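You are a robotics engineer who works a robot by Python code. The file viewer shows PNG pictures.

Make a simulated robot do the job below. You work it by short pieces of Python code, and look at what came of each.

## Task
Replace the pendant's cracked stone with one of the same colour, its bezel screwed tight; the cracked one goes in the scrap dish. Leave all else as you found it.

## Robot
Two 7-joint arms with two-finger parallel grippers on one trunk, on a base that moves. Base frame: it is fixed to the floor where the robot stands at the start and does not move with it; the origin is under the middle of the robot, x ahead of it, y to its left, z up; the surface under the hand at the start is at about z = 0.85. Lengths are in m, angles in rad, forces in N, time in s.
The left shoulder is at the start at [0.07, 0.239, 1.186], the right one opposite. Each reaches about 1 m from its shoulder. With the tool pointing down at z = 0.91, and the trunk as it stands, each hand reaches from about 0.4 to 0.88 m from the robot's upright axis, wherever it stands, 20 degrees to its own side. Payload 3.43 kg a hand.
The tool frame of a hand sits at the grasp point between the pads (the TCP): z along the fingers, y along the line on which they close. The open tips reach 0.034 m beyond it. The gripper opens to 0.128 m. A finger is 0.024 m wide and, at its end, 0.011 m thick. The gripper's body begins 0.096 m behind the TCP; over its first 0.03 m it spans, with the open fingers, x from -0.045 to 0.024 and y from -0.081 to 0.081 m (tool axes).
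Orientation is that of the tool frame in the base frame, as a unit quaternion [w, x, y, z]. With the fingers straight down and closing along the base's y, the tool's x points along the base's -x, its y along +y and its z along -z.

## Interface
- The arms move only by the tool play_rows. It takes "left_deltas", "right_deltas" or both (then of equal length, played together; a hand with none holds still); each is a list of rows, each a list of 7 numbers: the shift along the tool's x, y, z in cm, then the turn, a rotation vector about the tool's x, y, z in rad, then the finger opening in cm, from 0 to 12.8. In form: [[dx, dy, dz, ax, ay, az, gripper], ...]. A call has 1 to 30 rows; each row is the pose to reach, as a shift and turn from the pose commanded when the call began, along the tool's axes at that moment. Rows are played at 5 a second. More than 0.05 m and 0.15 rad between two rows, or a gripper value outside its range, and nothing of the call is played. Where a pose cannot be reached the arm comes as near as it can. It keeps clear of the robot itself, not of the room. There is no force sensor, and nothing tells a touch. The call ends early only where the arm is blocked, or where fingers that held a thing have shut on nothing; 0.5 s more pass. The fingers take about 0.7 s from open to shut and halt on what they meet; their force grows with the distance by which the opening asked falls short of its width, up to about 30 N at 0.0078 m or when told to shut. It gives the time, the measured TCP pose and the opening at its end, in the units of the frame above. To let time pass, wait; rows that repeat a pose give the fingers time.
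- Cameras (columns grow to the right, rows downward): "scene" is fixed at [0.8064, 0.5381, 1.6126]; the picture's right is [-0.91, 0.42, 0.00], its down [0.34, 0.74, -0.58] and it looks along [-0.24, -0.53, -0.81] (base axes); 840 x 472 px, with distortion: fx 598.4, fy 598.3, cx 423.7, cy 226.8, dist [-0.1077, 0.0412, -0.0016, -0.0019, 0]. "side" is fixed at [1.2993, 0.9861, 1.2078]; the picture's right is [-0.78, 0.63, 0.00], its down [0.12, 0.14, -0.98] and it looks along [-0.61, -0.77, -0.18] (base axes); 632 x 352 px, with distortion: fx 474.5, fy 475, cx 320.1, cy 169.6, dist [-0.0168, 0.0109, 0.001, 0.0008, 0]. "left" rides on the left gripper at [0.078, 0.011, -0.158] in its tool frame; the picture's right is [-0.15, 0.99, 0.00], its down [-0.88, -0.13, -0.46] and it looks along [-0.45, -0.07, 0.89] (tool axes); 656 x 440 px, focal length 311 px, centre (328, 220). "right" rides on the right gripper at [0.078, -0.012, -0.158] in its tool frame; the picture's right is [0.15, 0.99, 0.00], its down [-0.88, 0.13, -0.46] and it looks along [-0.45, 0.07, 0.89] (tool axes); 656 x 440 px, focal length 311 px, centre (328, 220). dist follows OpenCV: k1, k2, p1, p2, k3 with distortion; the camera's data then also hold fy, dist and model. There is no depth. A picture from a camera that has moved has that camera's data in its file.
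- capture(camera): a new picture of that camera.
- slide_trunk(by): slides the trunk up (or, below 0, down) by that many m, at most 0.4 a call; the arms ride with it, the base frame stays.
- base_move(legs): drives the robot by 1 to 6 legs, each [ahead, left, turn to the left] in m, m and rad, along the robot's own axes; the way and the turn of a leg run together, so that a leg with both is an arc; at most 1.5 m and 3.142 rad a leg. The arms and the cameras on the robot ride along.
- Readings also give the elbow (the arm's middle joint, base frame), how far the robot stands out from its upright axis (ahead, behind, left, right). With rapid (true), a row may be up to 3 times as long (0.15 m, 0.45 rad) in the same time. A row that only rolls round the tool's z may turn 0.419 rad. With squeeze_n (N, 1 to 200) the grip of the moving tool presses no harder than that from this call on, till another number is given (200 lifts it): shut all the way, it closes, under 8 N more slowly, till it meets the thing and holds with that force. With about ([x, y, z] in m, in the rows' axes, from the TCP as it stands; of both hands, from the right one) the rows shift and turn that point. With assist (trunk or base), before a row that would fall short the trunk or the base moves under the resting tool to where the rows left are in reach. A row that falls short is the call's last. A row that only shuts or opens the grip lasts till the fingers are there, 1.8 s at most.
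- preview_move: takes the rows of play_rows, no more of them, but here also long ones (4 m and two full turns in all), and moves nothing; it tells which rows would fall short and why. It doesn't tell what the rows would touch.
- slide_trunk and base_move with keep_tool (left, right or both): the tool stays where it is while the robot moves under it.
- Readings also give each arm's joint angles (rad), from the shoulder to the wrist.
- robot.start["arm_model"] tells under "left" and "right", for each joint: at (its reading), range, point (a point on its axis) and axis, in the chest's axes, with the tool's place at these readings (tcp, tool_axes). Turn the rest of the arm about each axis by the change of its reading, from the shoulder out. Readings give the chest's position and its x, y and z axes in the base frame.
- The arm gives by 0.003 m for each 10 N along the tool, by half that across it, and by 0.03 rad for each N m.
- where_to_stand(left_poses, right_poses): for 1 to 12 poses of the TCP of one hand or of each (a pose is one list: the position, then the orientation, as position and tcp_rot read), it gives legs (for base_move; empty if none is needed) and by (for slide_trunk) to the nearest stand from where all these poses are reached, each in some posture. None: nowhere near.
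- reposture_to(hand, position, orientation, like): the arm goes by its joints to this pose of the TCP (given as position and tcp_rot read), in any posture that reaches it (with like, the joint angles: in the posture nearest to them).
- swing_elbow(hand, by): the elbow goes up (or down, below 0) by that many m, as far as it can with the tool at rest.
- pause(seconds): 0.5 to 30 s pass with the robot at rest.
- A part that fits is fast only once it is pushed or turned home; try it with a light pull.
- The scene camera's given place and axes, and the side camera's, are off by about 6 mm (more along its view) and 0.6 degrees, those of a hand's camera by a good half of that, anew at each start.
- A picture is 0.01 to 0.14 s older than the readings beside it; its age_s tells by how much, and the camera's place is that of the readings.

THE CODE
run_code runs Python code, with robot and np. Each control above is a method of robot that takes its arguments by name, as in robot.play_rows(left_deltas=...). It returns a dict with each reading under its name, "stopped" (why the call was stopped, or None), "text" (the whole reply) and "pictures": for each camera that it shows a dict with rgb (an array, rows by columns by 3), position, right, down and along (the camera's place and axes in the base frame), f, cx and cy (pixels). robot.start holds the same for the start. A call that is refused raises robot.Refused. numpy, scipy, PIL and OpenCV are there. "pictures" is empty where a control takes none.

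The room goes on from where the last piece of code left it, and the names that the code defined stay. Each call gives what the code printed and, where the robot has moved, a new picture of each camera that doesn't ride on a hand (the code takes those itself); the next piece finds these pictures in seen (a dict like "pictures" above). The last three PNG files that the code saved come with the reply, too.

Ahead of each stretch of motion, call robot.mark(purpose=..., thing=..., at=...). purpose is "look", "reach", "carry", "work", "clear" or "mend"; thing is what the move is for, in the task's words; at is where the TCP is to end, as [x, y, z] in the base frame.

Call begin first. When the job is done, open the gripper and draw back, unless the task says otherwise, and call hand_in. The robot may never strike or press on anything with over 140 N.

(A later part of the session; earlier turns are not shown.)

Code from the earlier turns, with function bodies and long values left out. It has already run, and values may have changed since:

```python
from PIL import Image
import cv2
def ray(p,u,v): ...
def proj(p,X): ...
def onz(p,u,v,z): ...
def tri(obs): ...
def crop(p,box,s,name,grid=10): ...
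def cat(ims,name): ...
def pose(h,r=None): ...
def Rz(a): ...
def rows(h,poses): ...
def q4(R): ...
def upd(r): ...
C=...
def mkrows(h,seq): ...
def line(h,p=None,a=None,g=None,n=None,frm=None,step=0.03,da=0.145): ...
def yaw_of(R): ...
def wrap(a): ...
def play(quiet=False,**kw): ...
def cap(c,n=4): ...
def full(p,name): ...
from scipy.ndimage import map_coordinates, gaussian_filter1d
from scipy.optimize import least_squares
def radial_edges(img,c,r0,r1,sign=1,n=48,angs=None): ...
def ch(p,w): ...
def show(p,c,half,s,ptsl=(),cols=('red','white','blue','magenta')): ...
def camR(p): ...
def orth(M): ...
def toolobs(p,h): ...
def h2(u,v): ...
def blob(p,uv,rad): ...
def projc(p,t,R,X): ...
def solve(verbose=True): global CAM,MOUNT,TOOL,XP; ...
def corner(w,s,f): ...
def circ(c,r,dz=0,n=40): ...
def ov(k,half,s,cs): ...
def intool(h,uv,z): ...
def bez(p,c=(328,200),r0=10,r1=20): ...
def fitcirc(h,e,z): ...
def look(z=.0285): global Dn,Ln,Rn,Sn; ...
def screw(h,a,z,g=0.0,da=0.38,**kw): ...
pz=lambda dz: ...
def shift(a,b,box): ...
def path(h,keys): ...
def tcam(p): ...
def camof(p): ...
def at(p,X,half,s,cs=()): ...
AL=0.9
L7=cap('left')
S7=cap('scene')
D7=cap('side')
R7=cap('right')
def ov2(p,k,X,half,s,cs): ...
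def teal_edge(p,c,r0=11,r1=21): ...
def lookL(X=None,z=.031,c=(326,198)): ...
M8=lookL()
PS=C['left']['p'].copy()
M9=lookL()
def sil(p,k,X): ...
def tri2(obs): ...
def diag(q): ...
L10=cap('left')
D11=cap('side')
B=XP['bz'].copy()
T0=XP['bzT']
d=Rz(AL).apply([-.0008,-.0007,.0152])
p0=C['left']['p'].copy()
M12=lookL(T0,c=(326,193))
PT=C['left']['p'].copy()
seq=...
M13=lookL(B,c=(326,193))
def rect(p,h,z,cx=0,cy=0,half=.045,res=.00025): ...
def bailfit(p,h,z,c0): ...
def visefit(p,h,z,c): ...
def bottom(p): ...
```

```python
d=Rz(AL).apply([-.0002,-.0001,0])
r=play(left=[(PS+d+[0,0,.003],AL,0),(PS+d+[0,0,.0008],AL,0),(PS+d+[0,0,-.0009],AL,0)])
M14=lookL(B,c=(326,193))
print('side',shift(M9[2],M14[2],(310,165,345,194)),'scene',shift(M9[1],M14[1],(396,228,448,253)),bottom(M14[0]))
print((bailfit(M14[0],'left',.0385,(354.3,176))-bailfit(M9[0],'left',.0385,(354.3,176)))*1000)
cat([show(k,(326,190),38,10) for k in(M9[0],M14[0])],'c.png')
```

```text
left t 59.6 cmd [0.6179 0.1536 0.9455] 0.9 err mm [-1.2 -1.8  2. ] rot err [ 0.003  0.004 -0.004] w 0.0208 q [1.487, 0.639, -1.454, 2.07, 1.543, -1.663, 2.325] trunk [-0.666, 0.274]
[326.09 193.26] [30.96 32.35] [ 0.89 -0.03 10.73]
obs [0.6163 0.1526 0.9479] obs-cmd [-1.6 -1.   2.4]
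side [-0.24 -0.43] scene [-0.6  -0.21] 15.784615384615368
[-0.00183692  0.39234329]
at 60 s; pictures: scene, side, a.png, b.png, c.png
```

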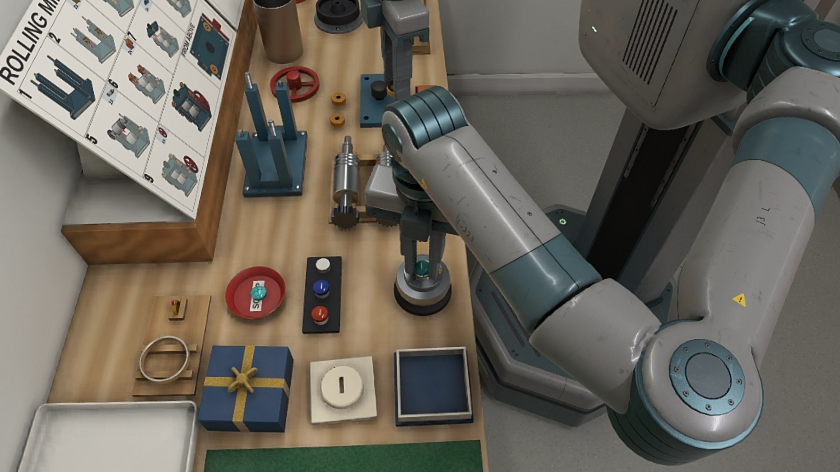

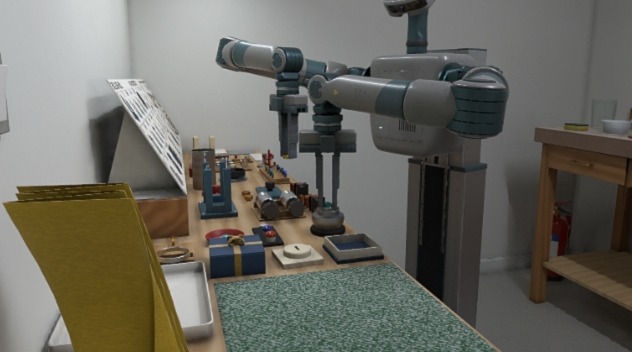

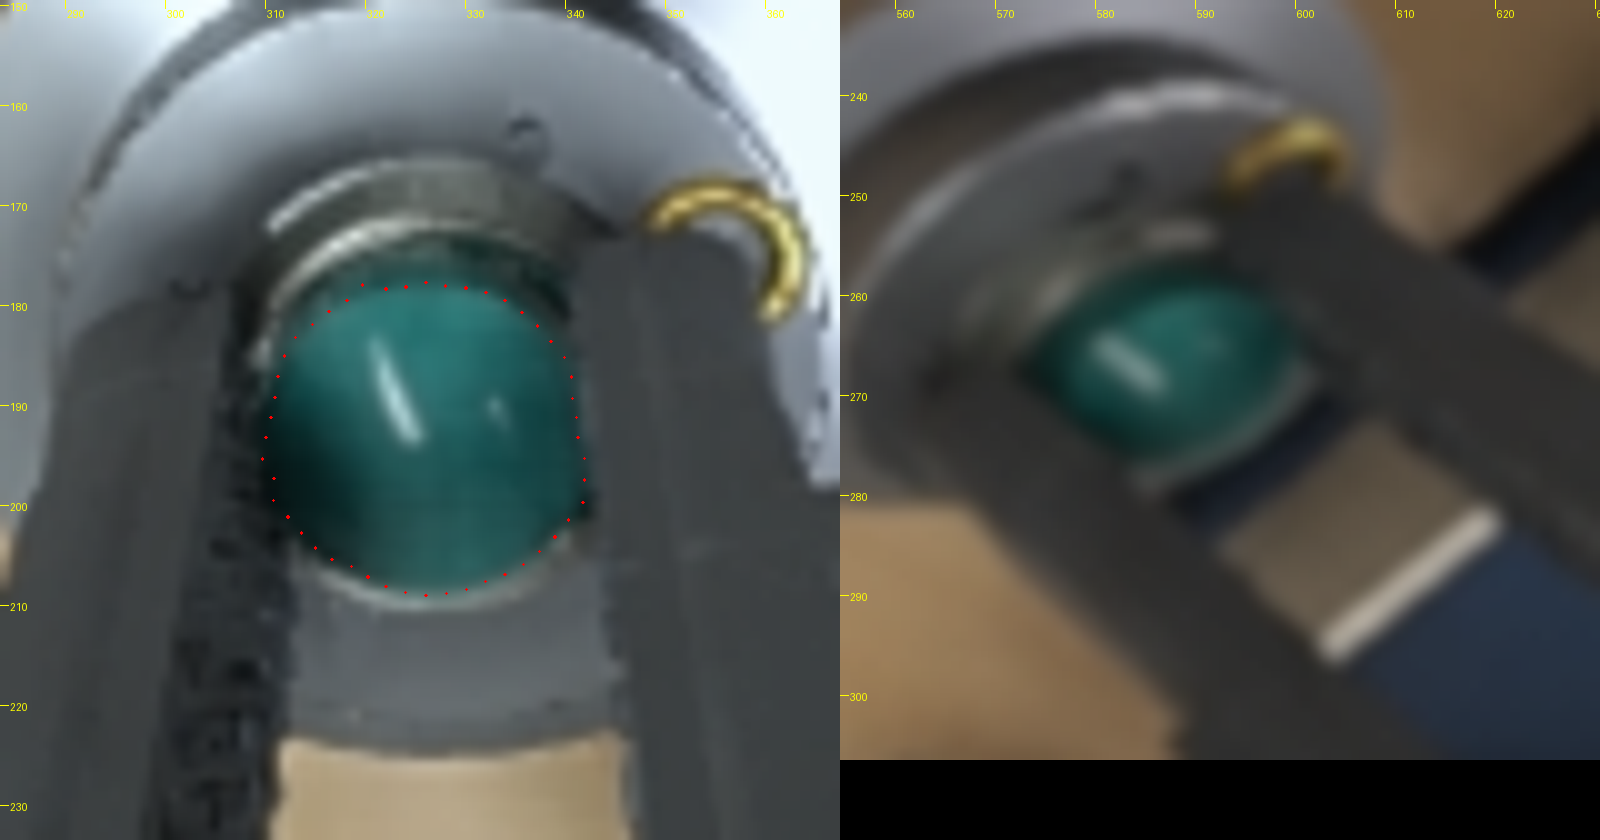

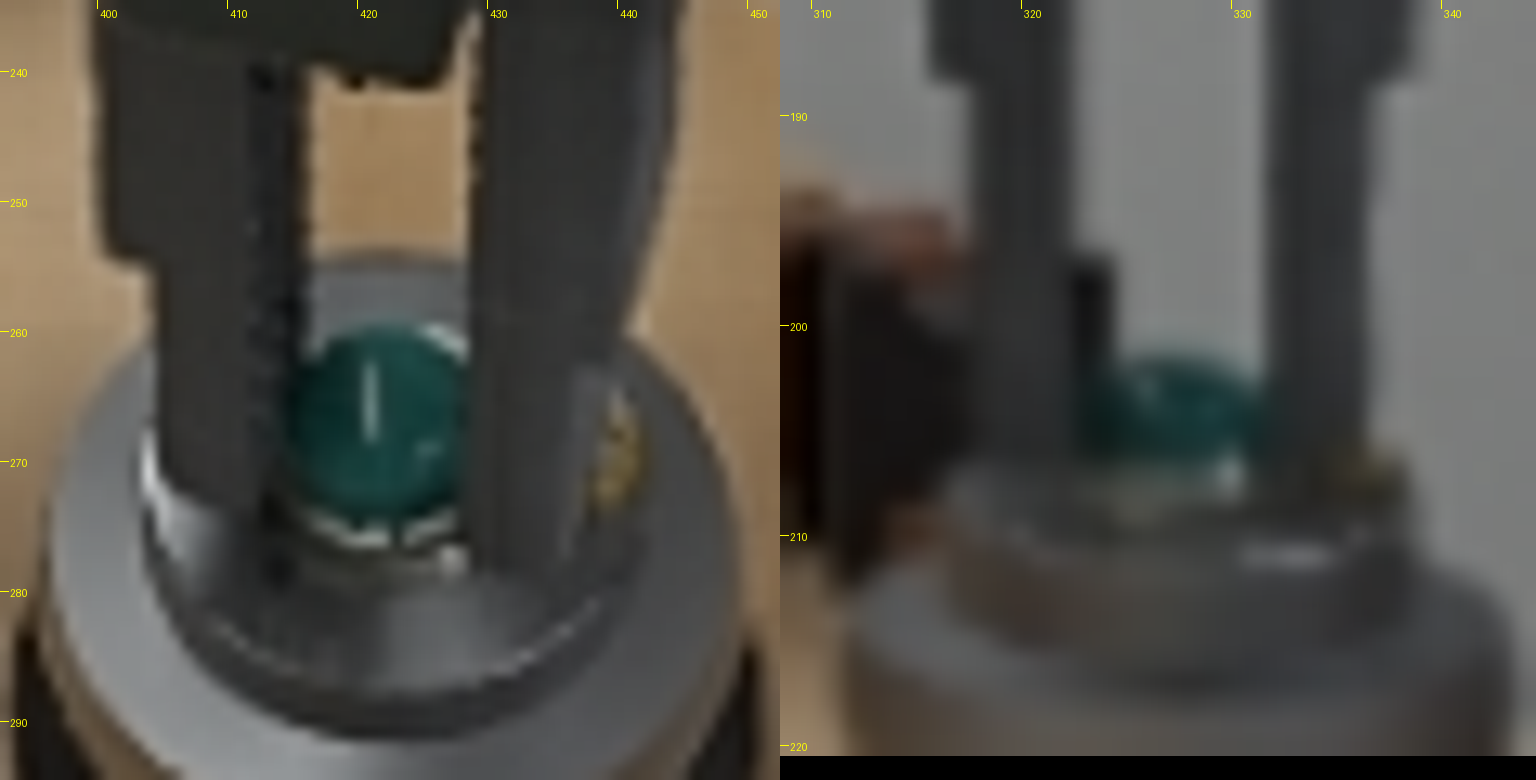

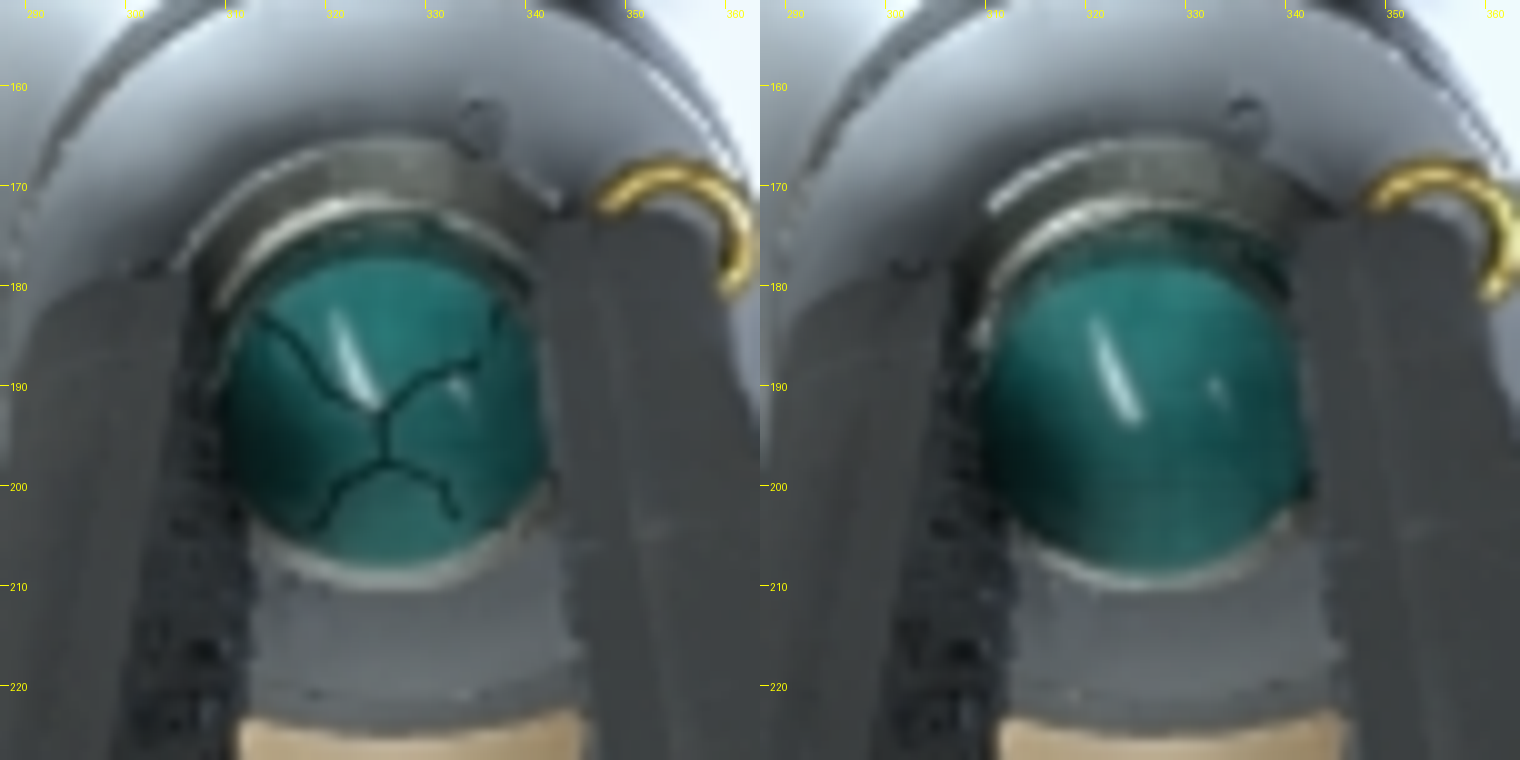

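```python
d=Rz(AL).apply([-.0001,.0004,0])
r=play(left=[(PS+d+[0,0,-.0019],AL,0)])
M15=lookL(B,c=(326,193))
print('side',shift(M9[2],M15[2],(310,165,345,194)),'scene',shift(M9[1],M15[1],(396,228,448,253)),bottom(M15[0]))
print((bailfit(M15[0],'left',.0385,(354.3,176))-bailfit(M9[0],'left',.0385,(354.3,176)))*1000)
cat([show(k,(326,190),38,10) for k in(M9[0],M15[0])],'c.png')
```

```text
left t 60.1 cmd [0.6174 0.1538 0.9445] 0.9 err mm [-0.7 -2.   3. ] rot err [ 0.003  0.004 -0.004] w 0.0207 q [1.487, 0.639, -1.454, 2.072, 1.543, -1.663, 2.325] trunk [-0.666, 0.274]
[326.14 193.25] [30.86 32.36] [ 0.9  -0.05 10.73]
obs [0.6163 0.1526 0.9479] obs-cmd [-1.1 -1.1  3.4]
side [-0.18 -0.47] scene [-0.45 -0.33] 15.884615384615362
[-0.10018492  0.33855915]
at 60 s; pictures: scene, side, a.png, b.png, c.png
```

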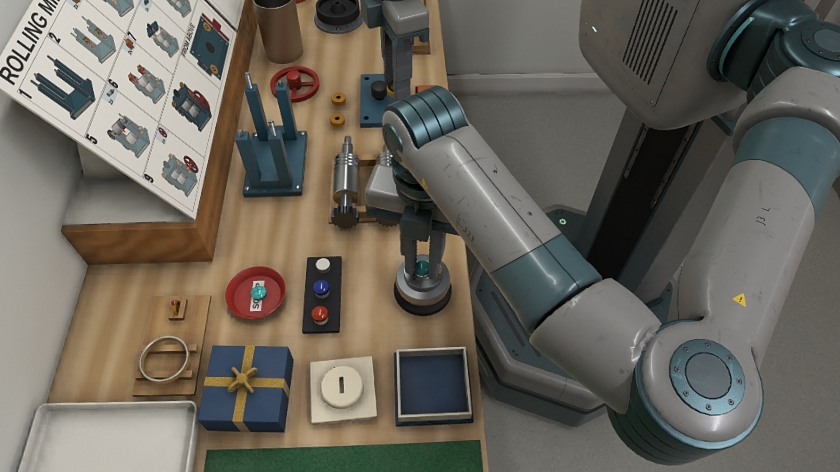

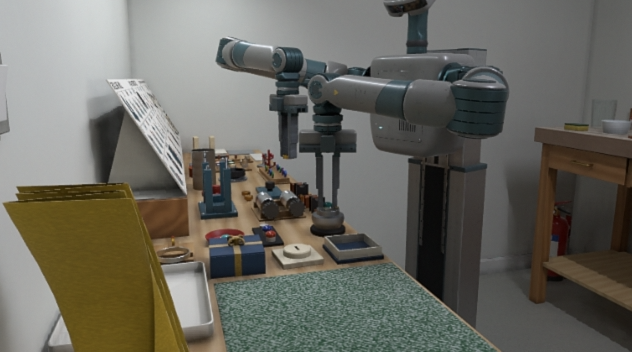

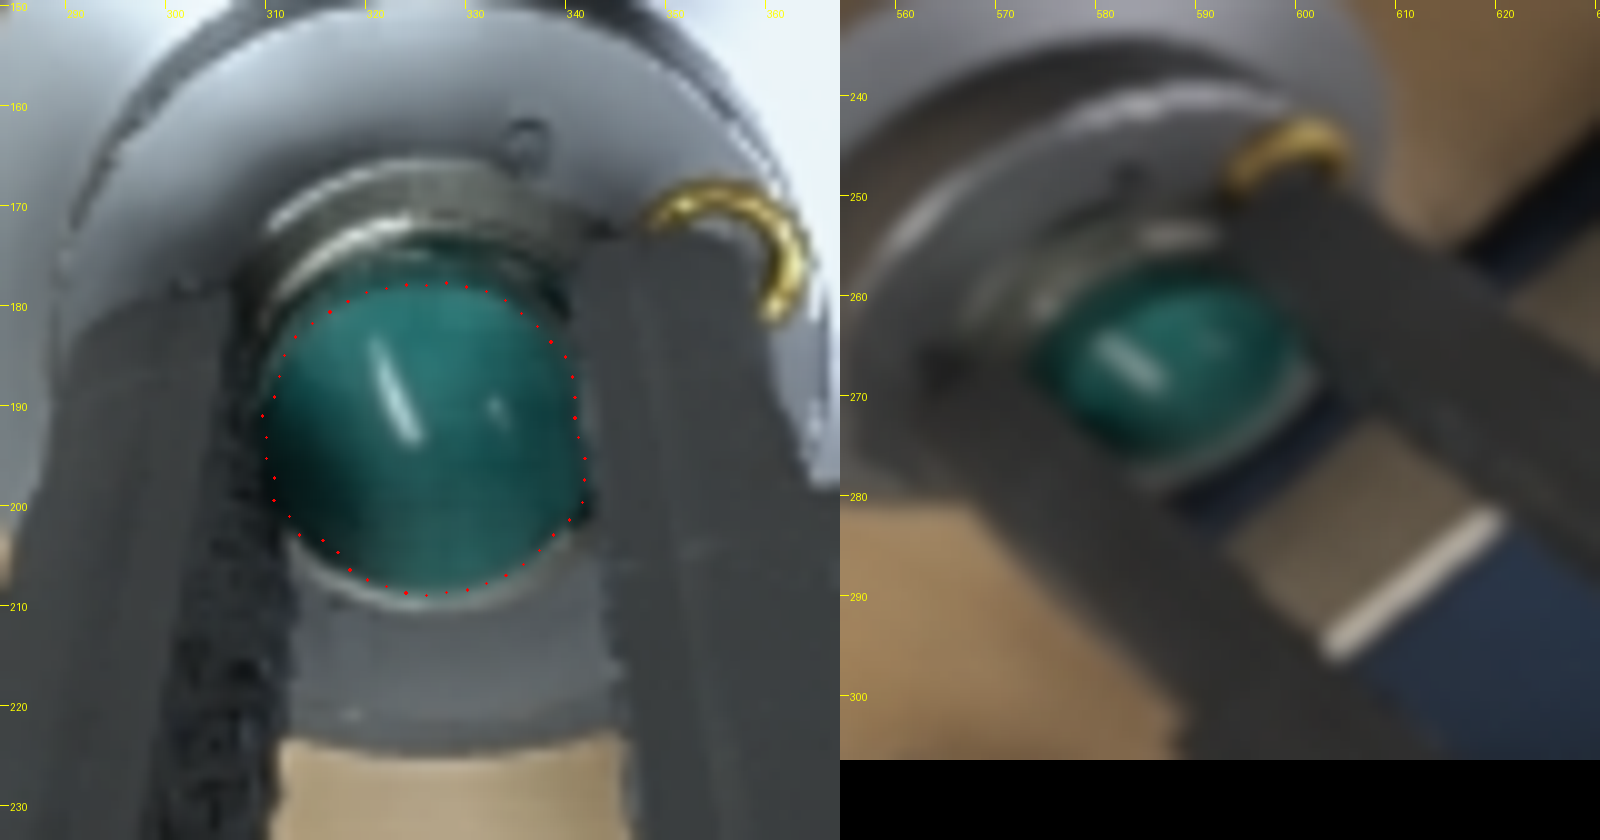

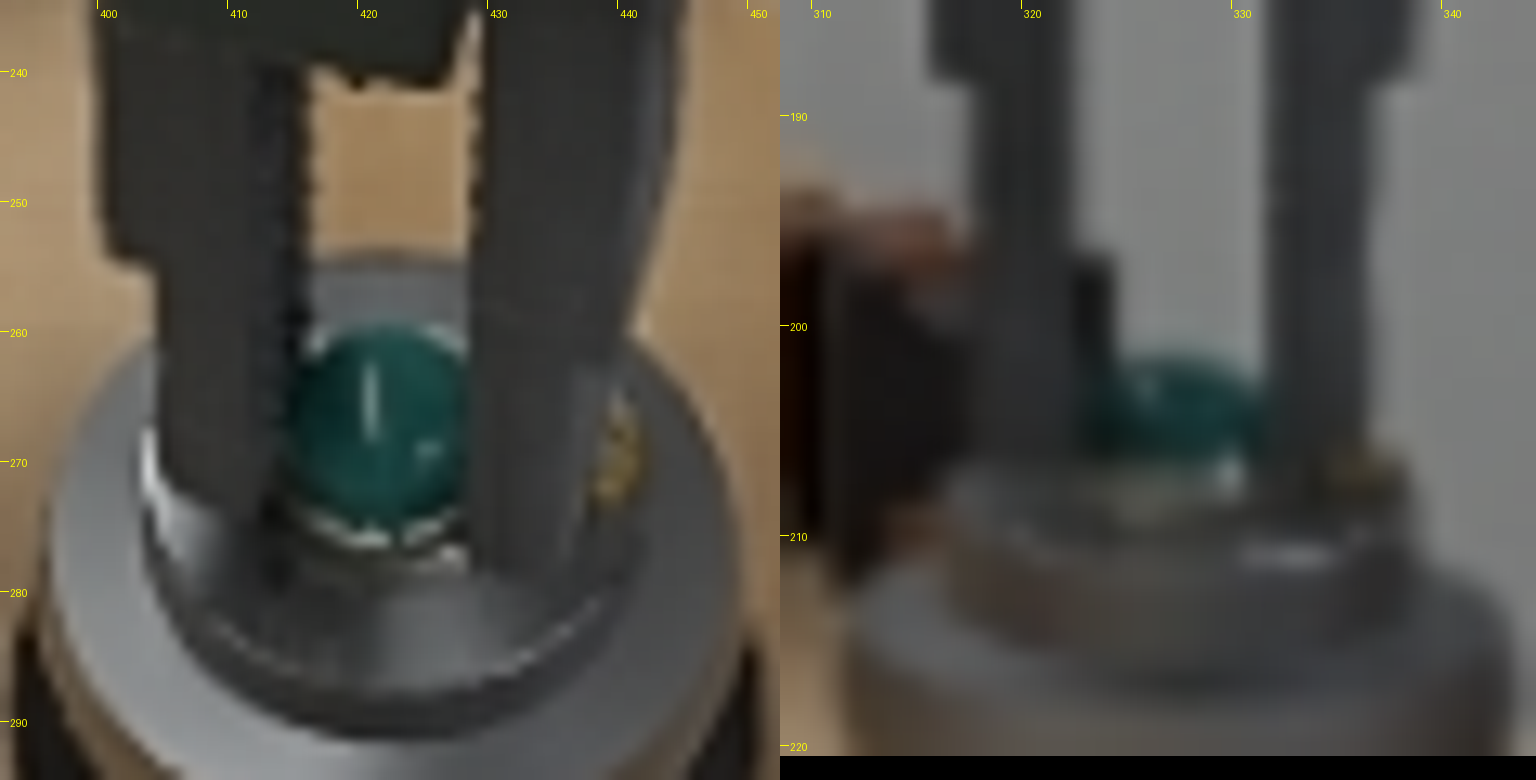

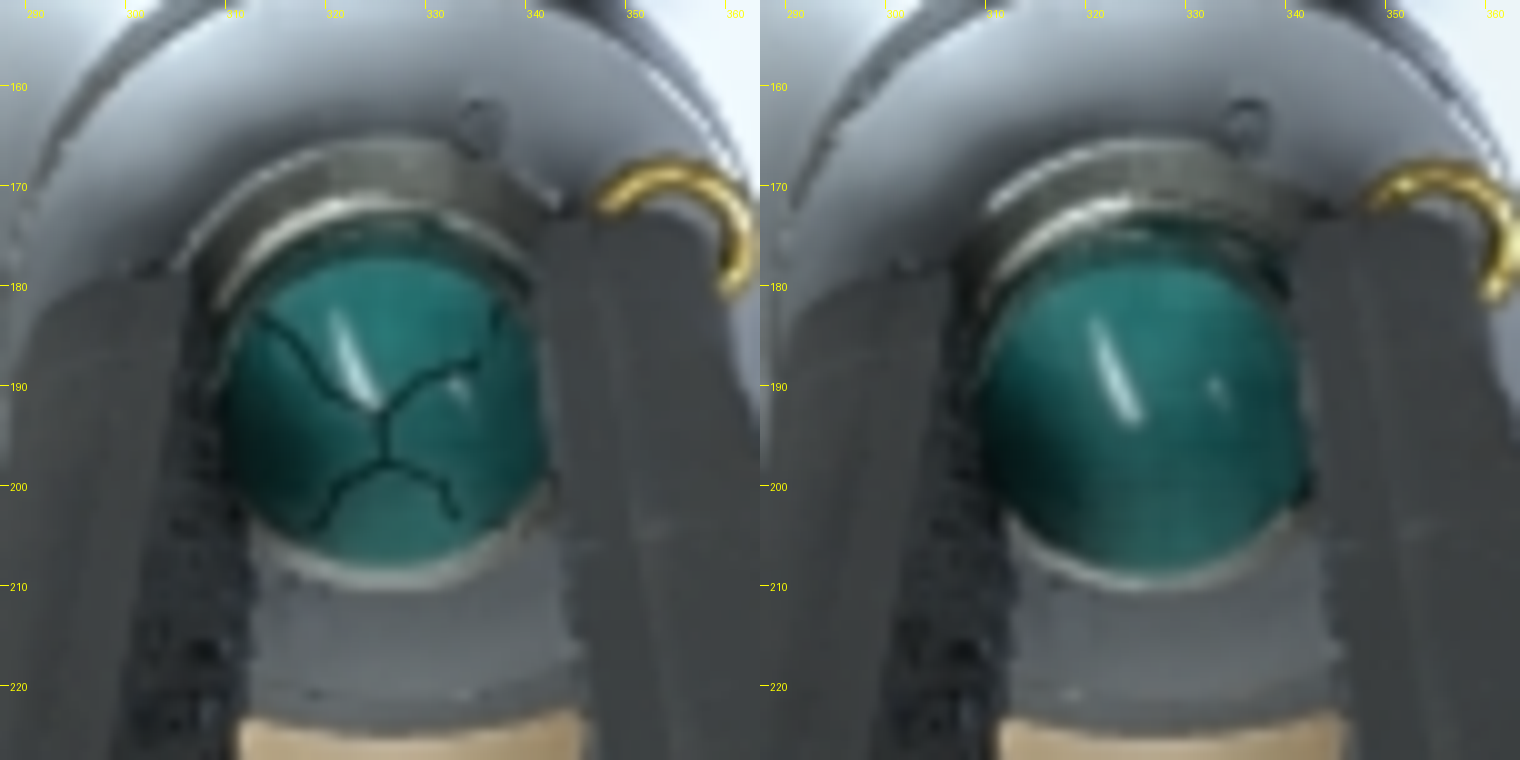

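```python
def lin(p): return (p['rgb'].astype(float)/255)**2.2
def topprof(p,cols=range(325,331),r0=194,r1=204):
    g=lin(p)[:,:,0];out=[]
    for c in cols:
        col=g[r0:r1+1,c];bg=col[:3].mean();fg=col[-1]
        out.append(r0-.5+np.sum((col-fg)/(bg-fg)))
    return np.round(out,2)
for n,k in[('M8',M8),('M9',M9),('M14',M14),('M15',M15)]: print(n,topprof(k[2],r1=203),topprof(k[2],r1=203).mean())
print('M13',topprof(M13[2],r1=201),topprof(M13[2],r1=201).mean())
for k in(M8,M13,M14,M15):
    print('hand',shift(M9[2],k[2],(298,140,360,160)),shift(M9[2],k[2],(312,180,342,193)),'vise',shift(M9[2],k[2],(308,212,348,238)),'R fingers',shift(M9[3],k[3],(605,248,650,275)),'R vise',shift(M9[3],k[3],(530,215,612,243)))
cat([crop(k[3],(560,240,615,290),14,None) for k in(M9,M15)],'a.png')
cat([crop(k[1],(408,252,438,284),24,None) for k in(M9,M15)],'b.png')
cat([crop(k[2],(316,195,340,213),30,None) for k in(M9,M15)],'c.png')
```

```text
M8 [200.22 201.6  201.52 201.5  201.64 201.97] 201.40833333333333
M9 [200.43 201.81 201.65 201.67 201.74 202.  ] 201.54999999999998
M14 [200.28 201.19 201.15 201.25 201.38 201.69] 201.15666666666667
M15 [200.2  201.23 201.17 201.21 201.32 201.67] 201.13333333333333
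M13 [198.44 198.93 198.75 198.77 198.91 199.24] 198.84
hand [-0.11  0.15] [0.05 8.92] vise [-0. -0.] R fingers [ 3.34 -2.62] R vise [ 0.05 -0.04]
hand [-0.18 -2.69] [ 0.06 -2.53] vise [ 0.01 -0.  ] R fingers [ 0.64 -0.03] R vise [0.36 0.04]
hand [-0.36 -0.01] [-0.2  -0.43] vise [ 0.01 -0.01] R fingers [-0.52  0.5 ] R vise [-0.03  0.1 ]
hand [-0.33 -0.02] [-0.17 -0.22] vise [ 0.01 -0.01] R fingers [-0.16  0.52] R vise [0.08 0.14]
at 60 s; pictures: a.png, b.png, c.png
```

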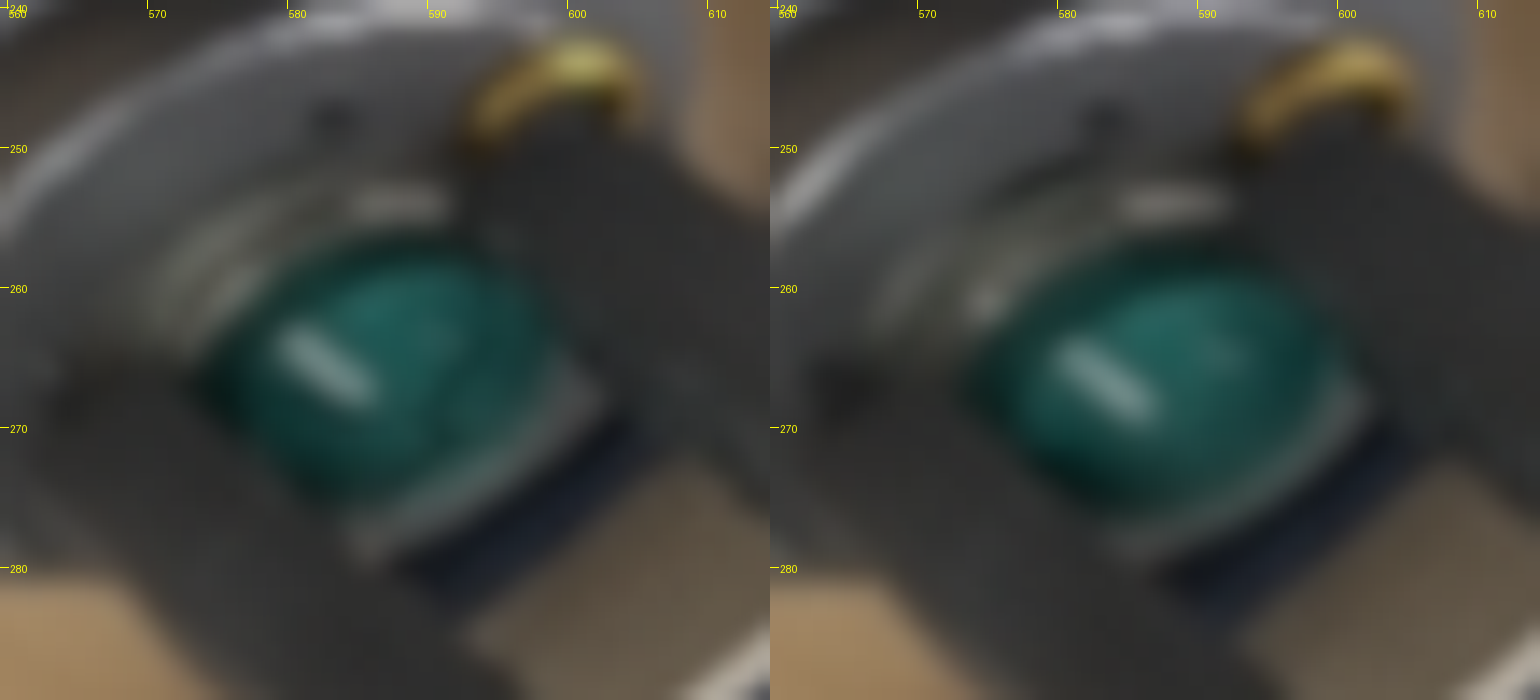

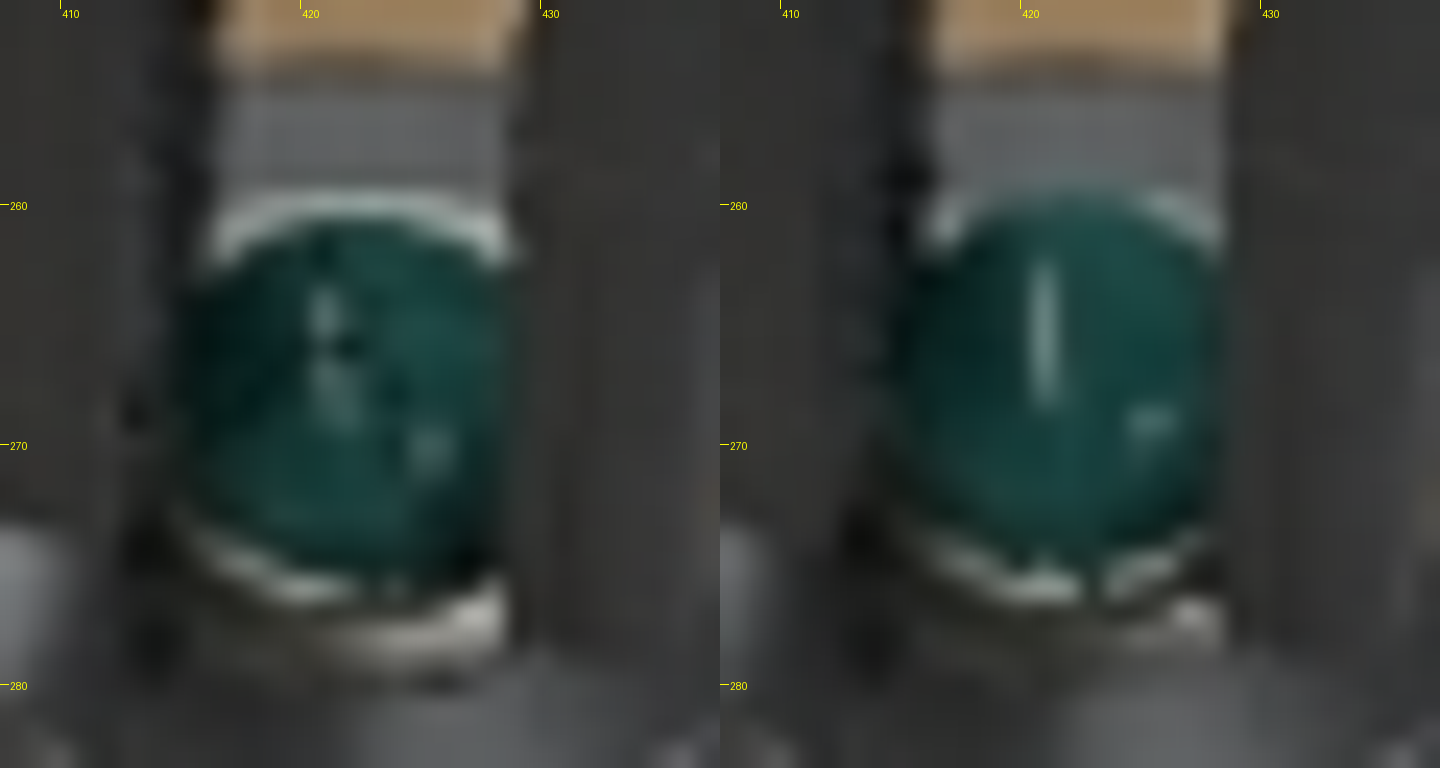

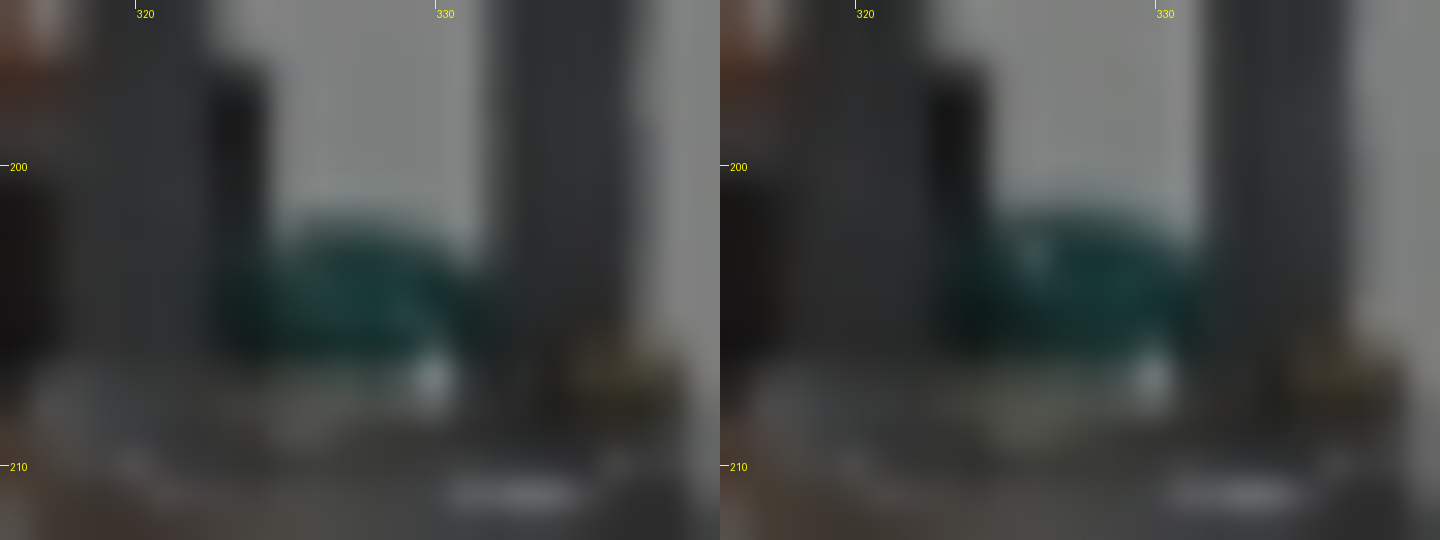

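```python
d=Rz(AL).apply([0,.0005,0])
r=play(left=[(PS+d+[0,0,.0002],AL,0)])
def cmpL():
    M=lookL(B,c=(326,193))
    print('hand',shift(M9[2],M[2],(298,140,360,160)),'scene',shift(M9[1],M[1],(396,228,448,253)),bottom(M[0]),'top',topprof(M[2],r1=203).mean())
    print((bailfit(M[0],'left',.0385,(354.3,176))-bailfit(M9[0],'left',.0385,(354.3,176)))*1000)
    return M
M16=cmpL()
cat([crop(k[3],(560,240,615,290),14,None) for k in(M9,M16)],'a.png')
cat([crop(k[1],(408,252,438,284),24,None) for k in(M9,M16)],'b.png')
cat([show(k,(326,190),38,10) for k in(M9[0],M16[0])],'c.png')
```

```text
left t 60.9 cmd [0.6173 0.1538 0.9466] 0.9 err mm [-1.5 -2.1  2. ] rot err [ 0.003  0.004 -0.004] w 0.0209 q [1.487, 0.641, -1.454, 2.075, 1.545, -1.665, 2.328] trunk [-0.666, 0.274]
[326.07 193.28] [31.11 32.1 ] [ 0.9  -0.06 10.73]
obs [0.6152 0.1517 0.948 ] obs-cmd [-2.1 -2.   1.5]
hand [-0.08 -0.01] scene [ 0.15 -0.4 ] 15.892307692307678 top 201.04166666666666
[-0.6226012  -0.30609711]
at 61 s; pictures: scene, side, a.png, b.png, c.png
```

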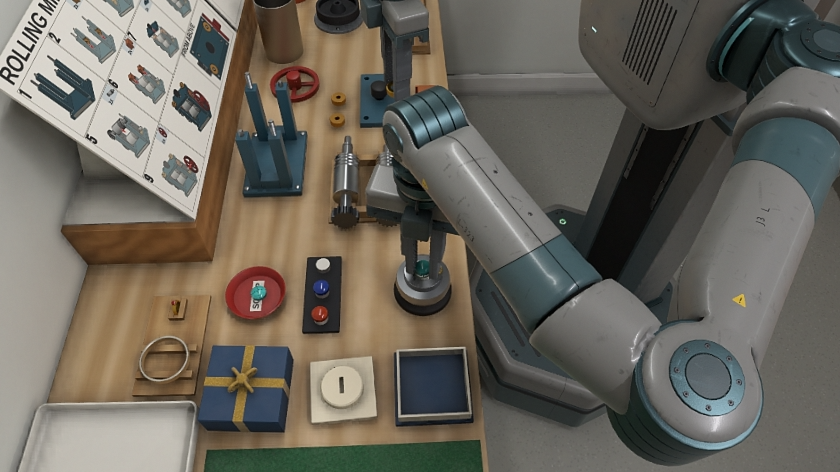

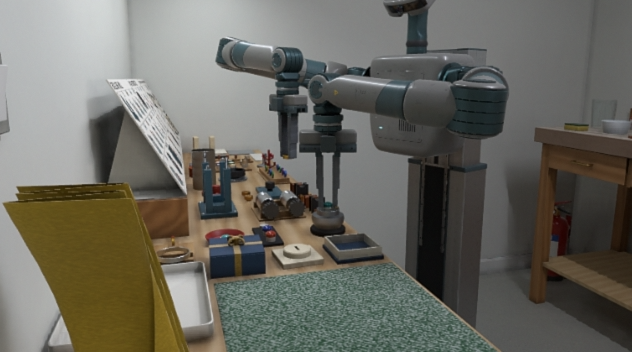

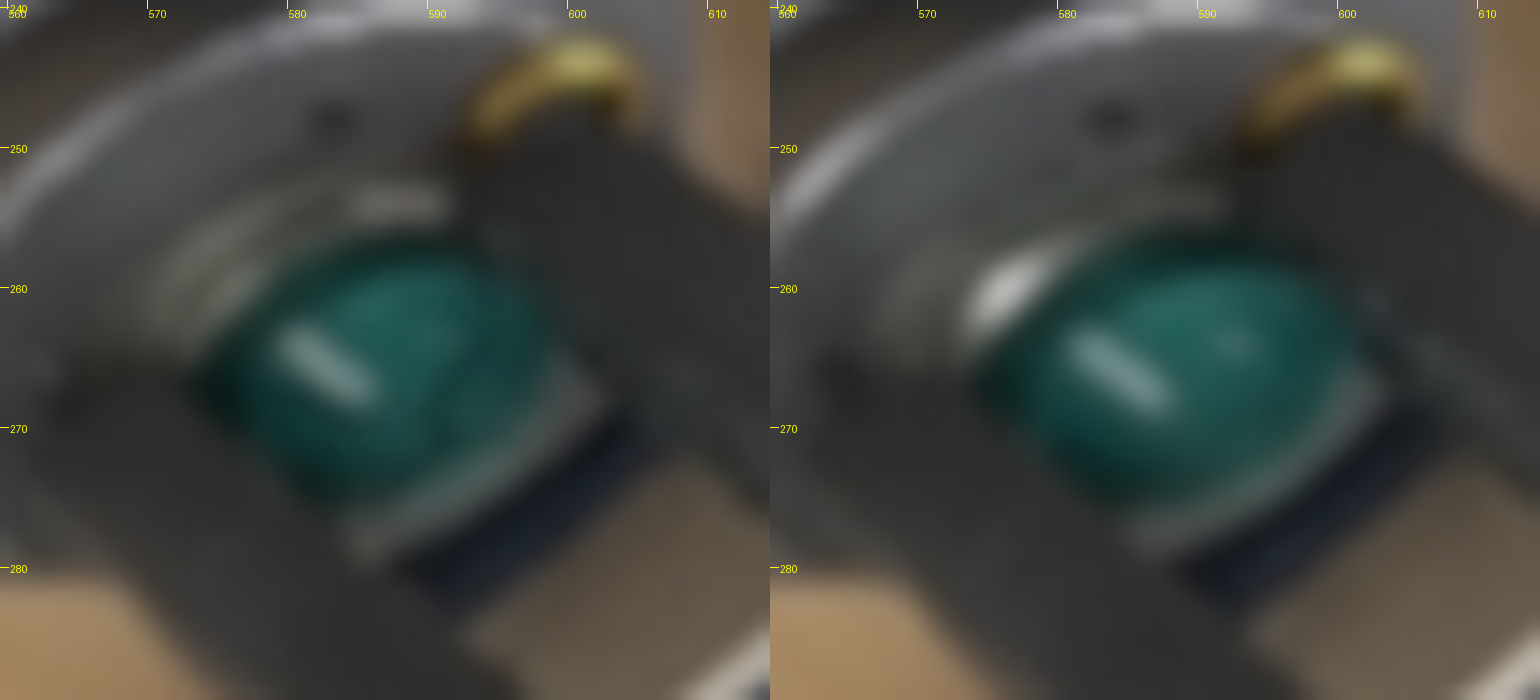

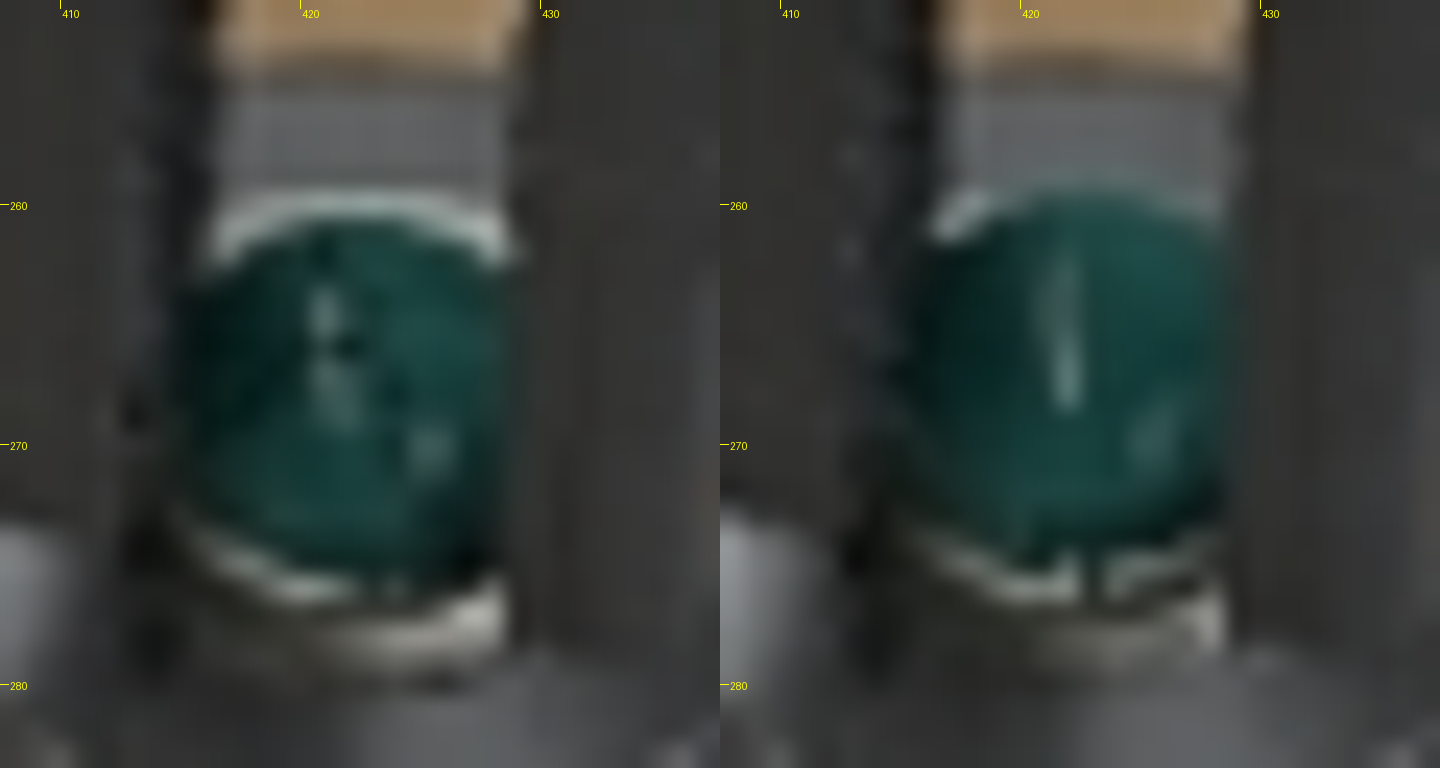

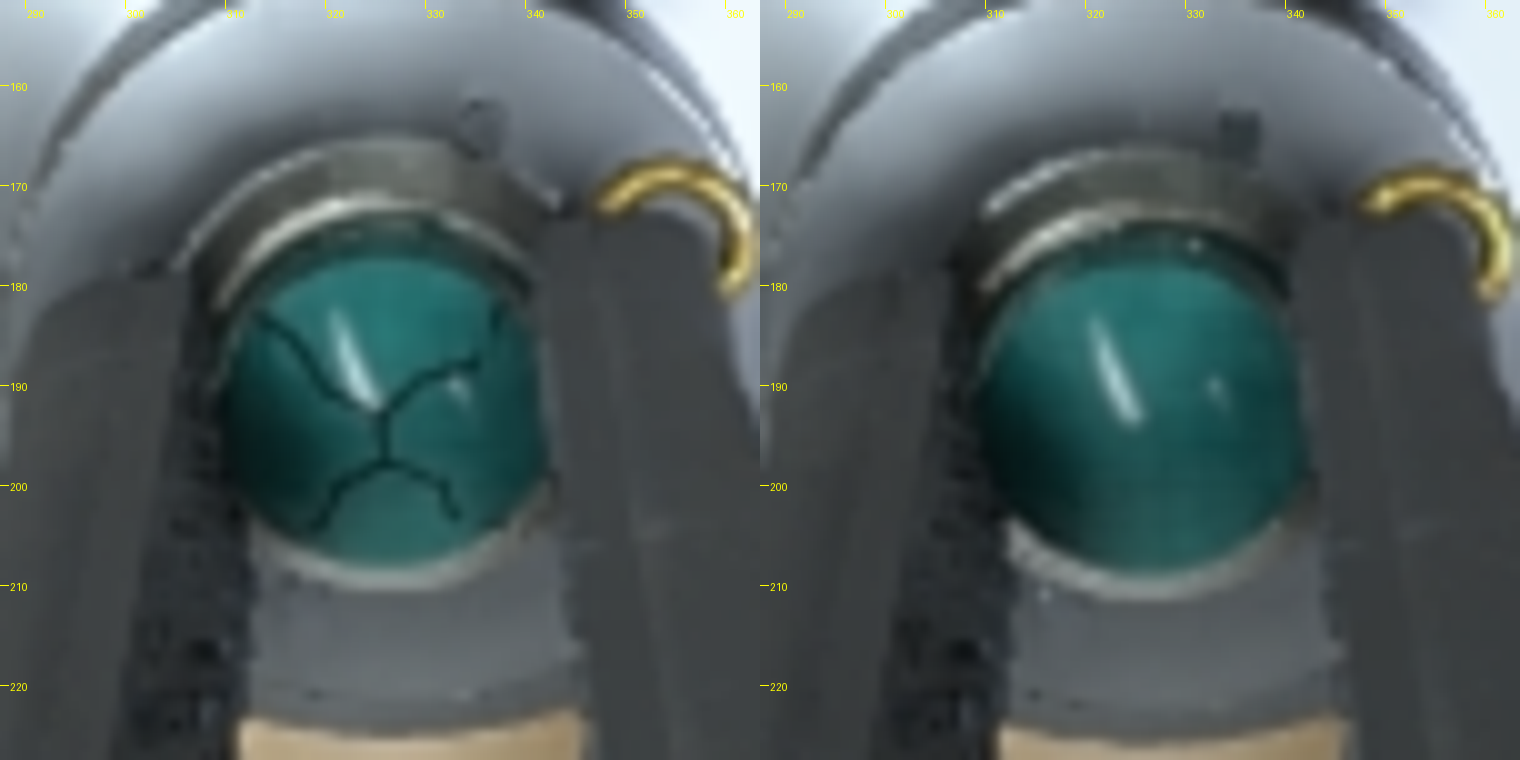

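```python
print('M8 vs M9',(bailfit(M8[0],'left',.0385,(354,176))-bailfit(M9[0],'left',.0385,(354.3,176)))*1000,shift(M9[0],M8[0],(270,105,385,168)))
d=Rz(AL).apply([-.0003,.0004,0])
robot.mark(purpose='clear',thing='stone of the same colour',at=[0.6155,0.153,0.962])
p=PS+d+[0,0,.0001]
r=play(left=[(p,AL,0),(p,AL,.028),(p+[0,0,.005],AL,.031),(p+[0,0,.0146],AL,.034)])
M17=lookL(B,c=(326,186),z=.0456)
print('top',topprof(M17[2],r1=203),topprof(D7,r1=203))
cat([crop(k,(560,240,615,290),14,None) for k in(R7,M17[3])],'a.png')
cat([crop(k,(408,252,438,284),24,None) for k in(S7,M17[1])],'b.png')
cat([show(k,(326,188),38,10) for k in(L7,M17[0])],'c.png')
```

```text
M8 vs M9 [-0.10291499 -0.22604278] [-0.55  0.19]
left t 62.9 cmd [0.6175 0.1539 0.9611] 0.9 err mm [ 0.7 -1.4  0.9] rot err [ 0.002  0.005 -0.004] w 0.035 q [1.508, 0.639, -1.438, 2.066, 1.573, -1.681, 2.325] trunk [-0.666, 0.274]
[327.76 184.08] [29.63 31.77] [ 1.58  1.1  10.91]
obs [0.6181 0.1526 0.9626] obs-cmd [ 0.5 -1.3  1.6]
top [198.4  201.75 201.57 201.61 201.75 202.02] [199.51 201.29 201.18 201.3  201.44 201.74]
at 63 s; pictures: scene, side, a.png, b.png, c.png
```

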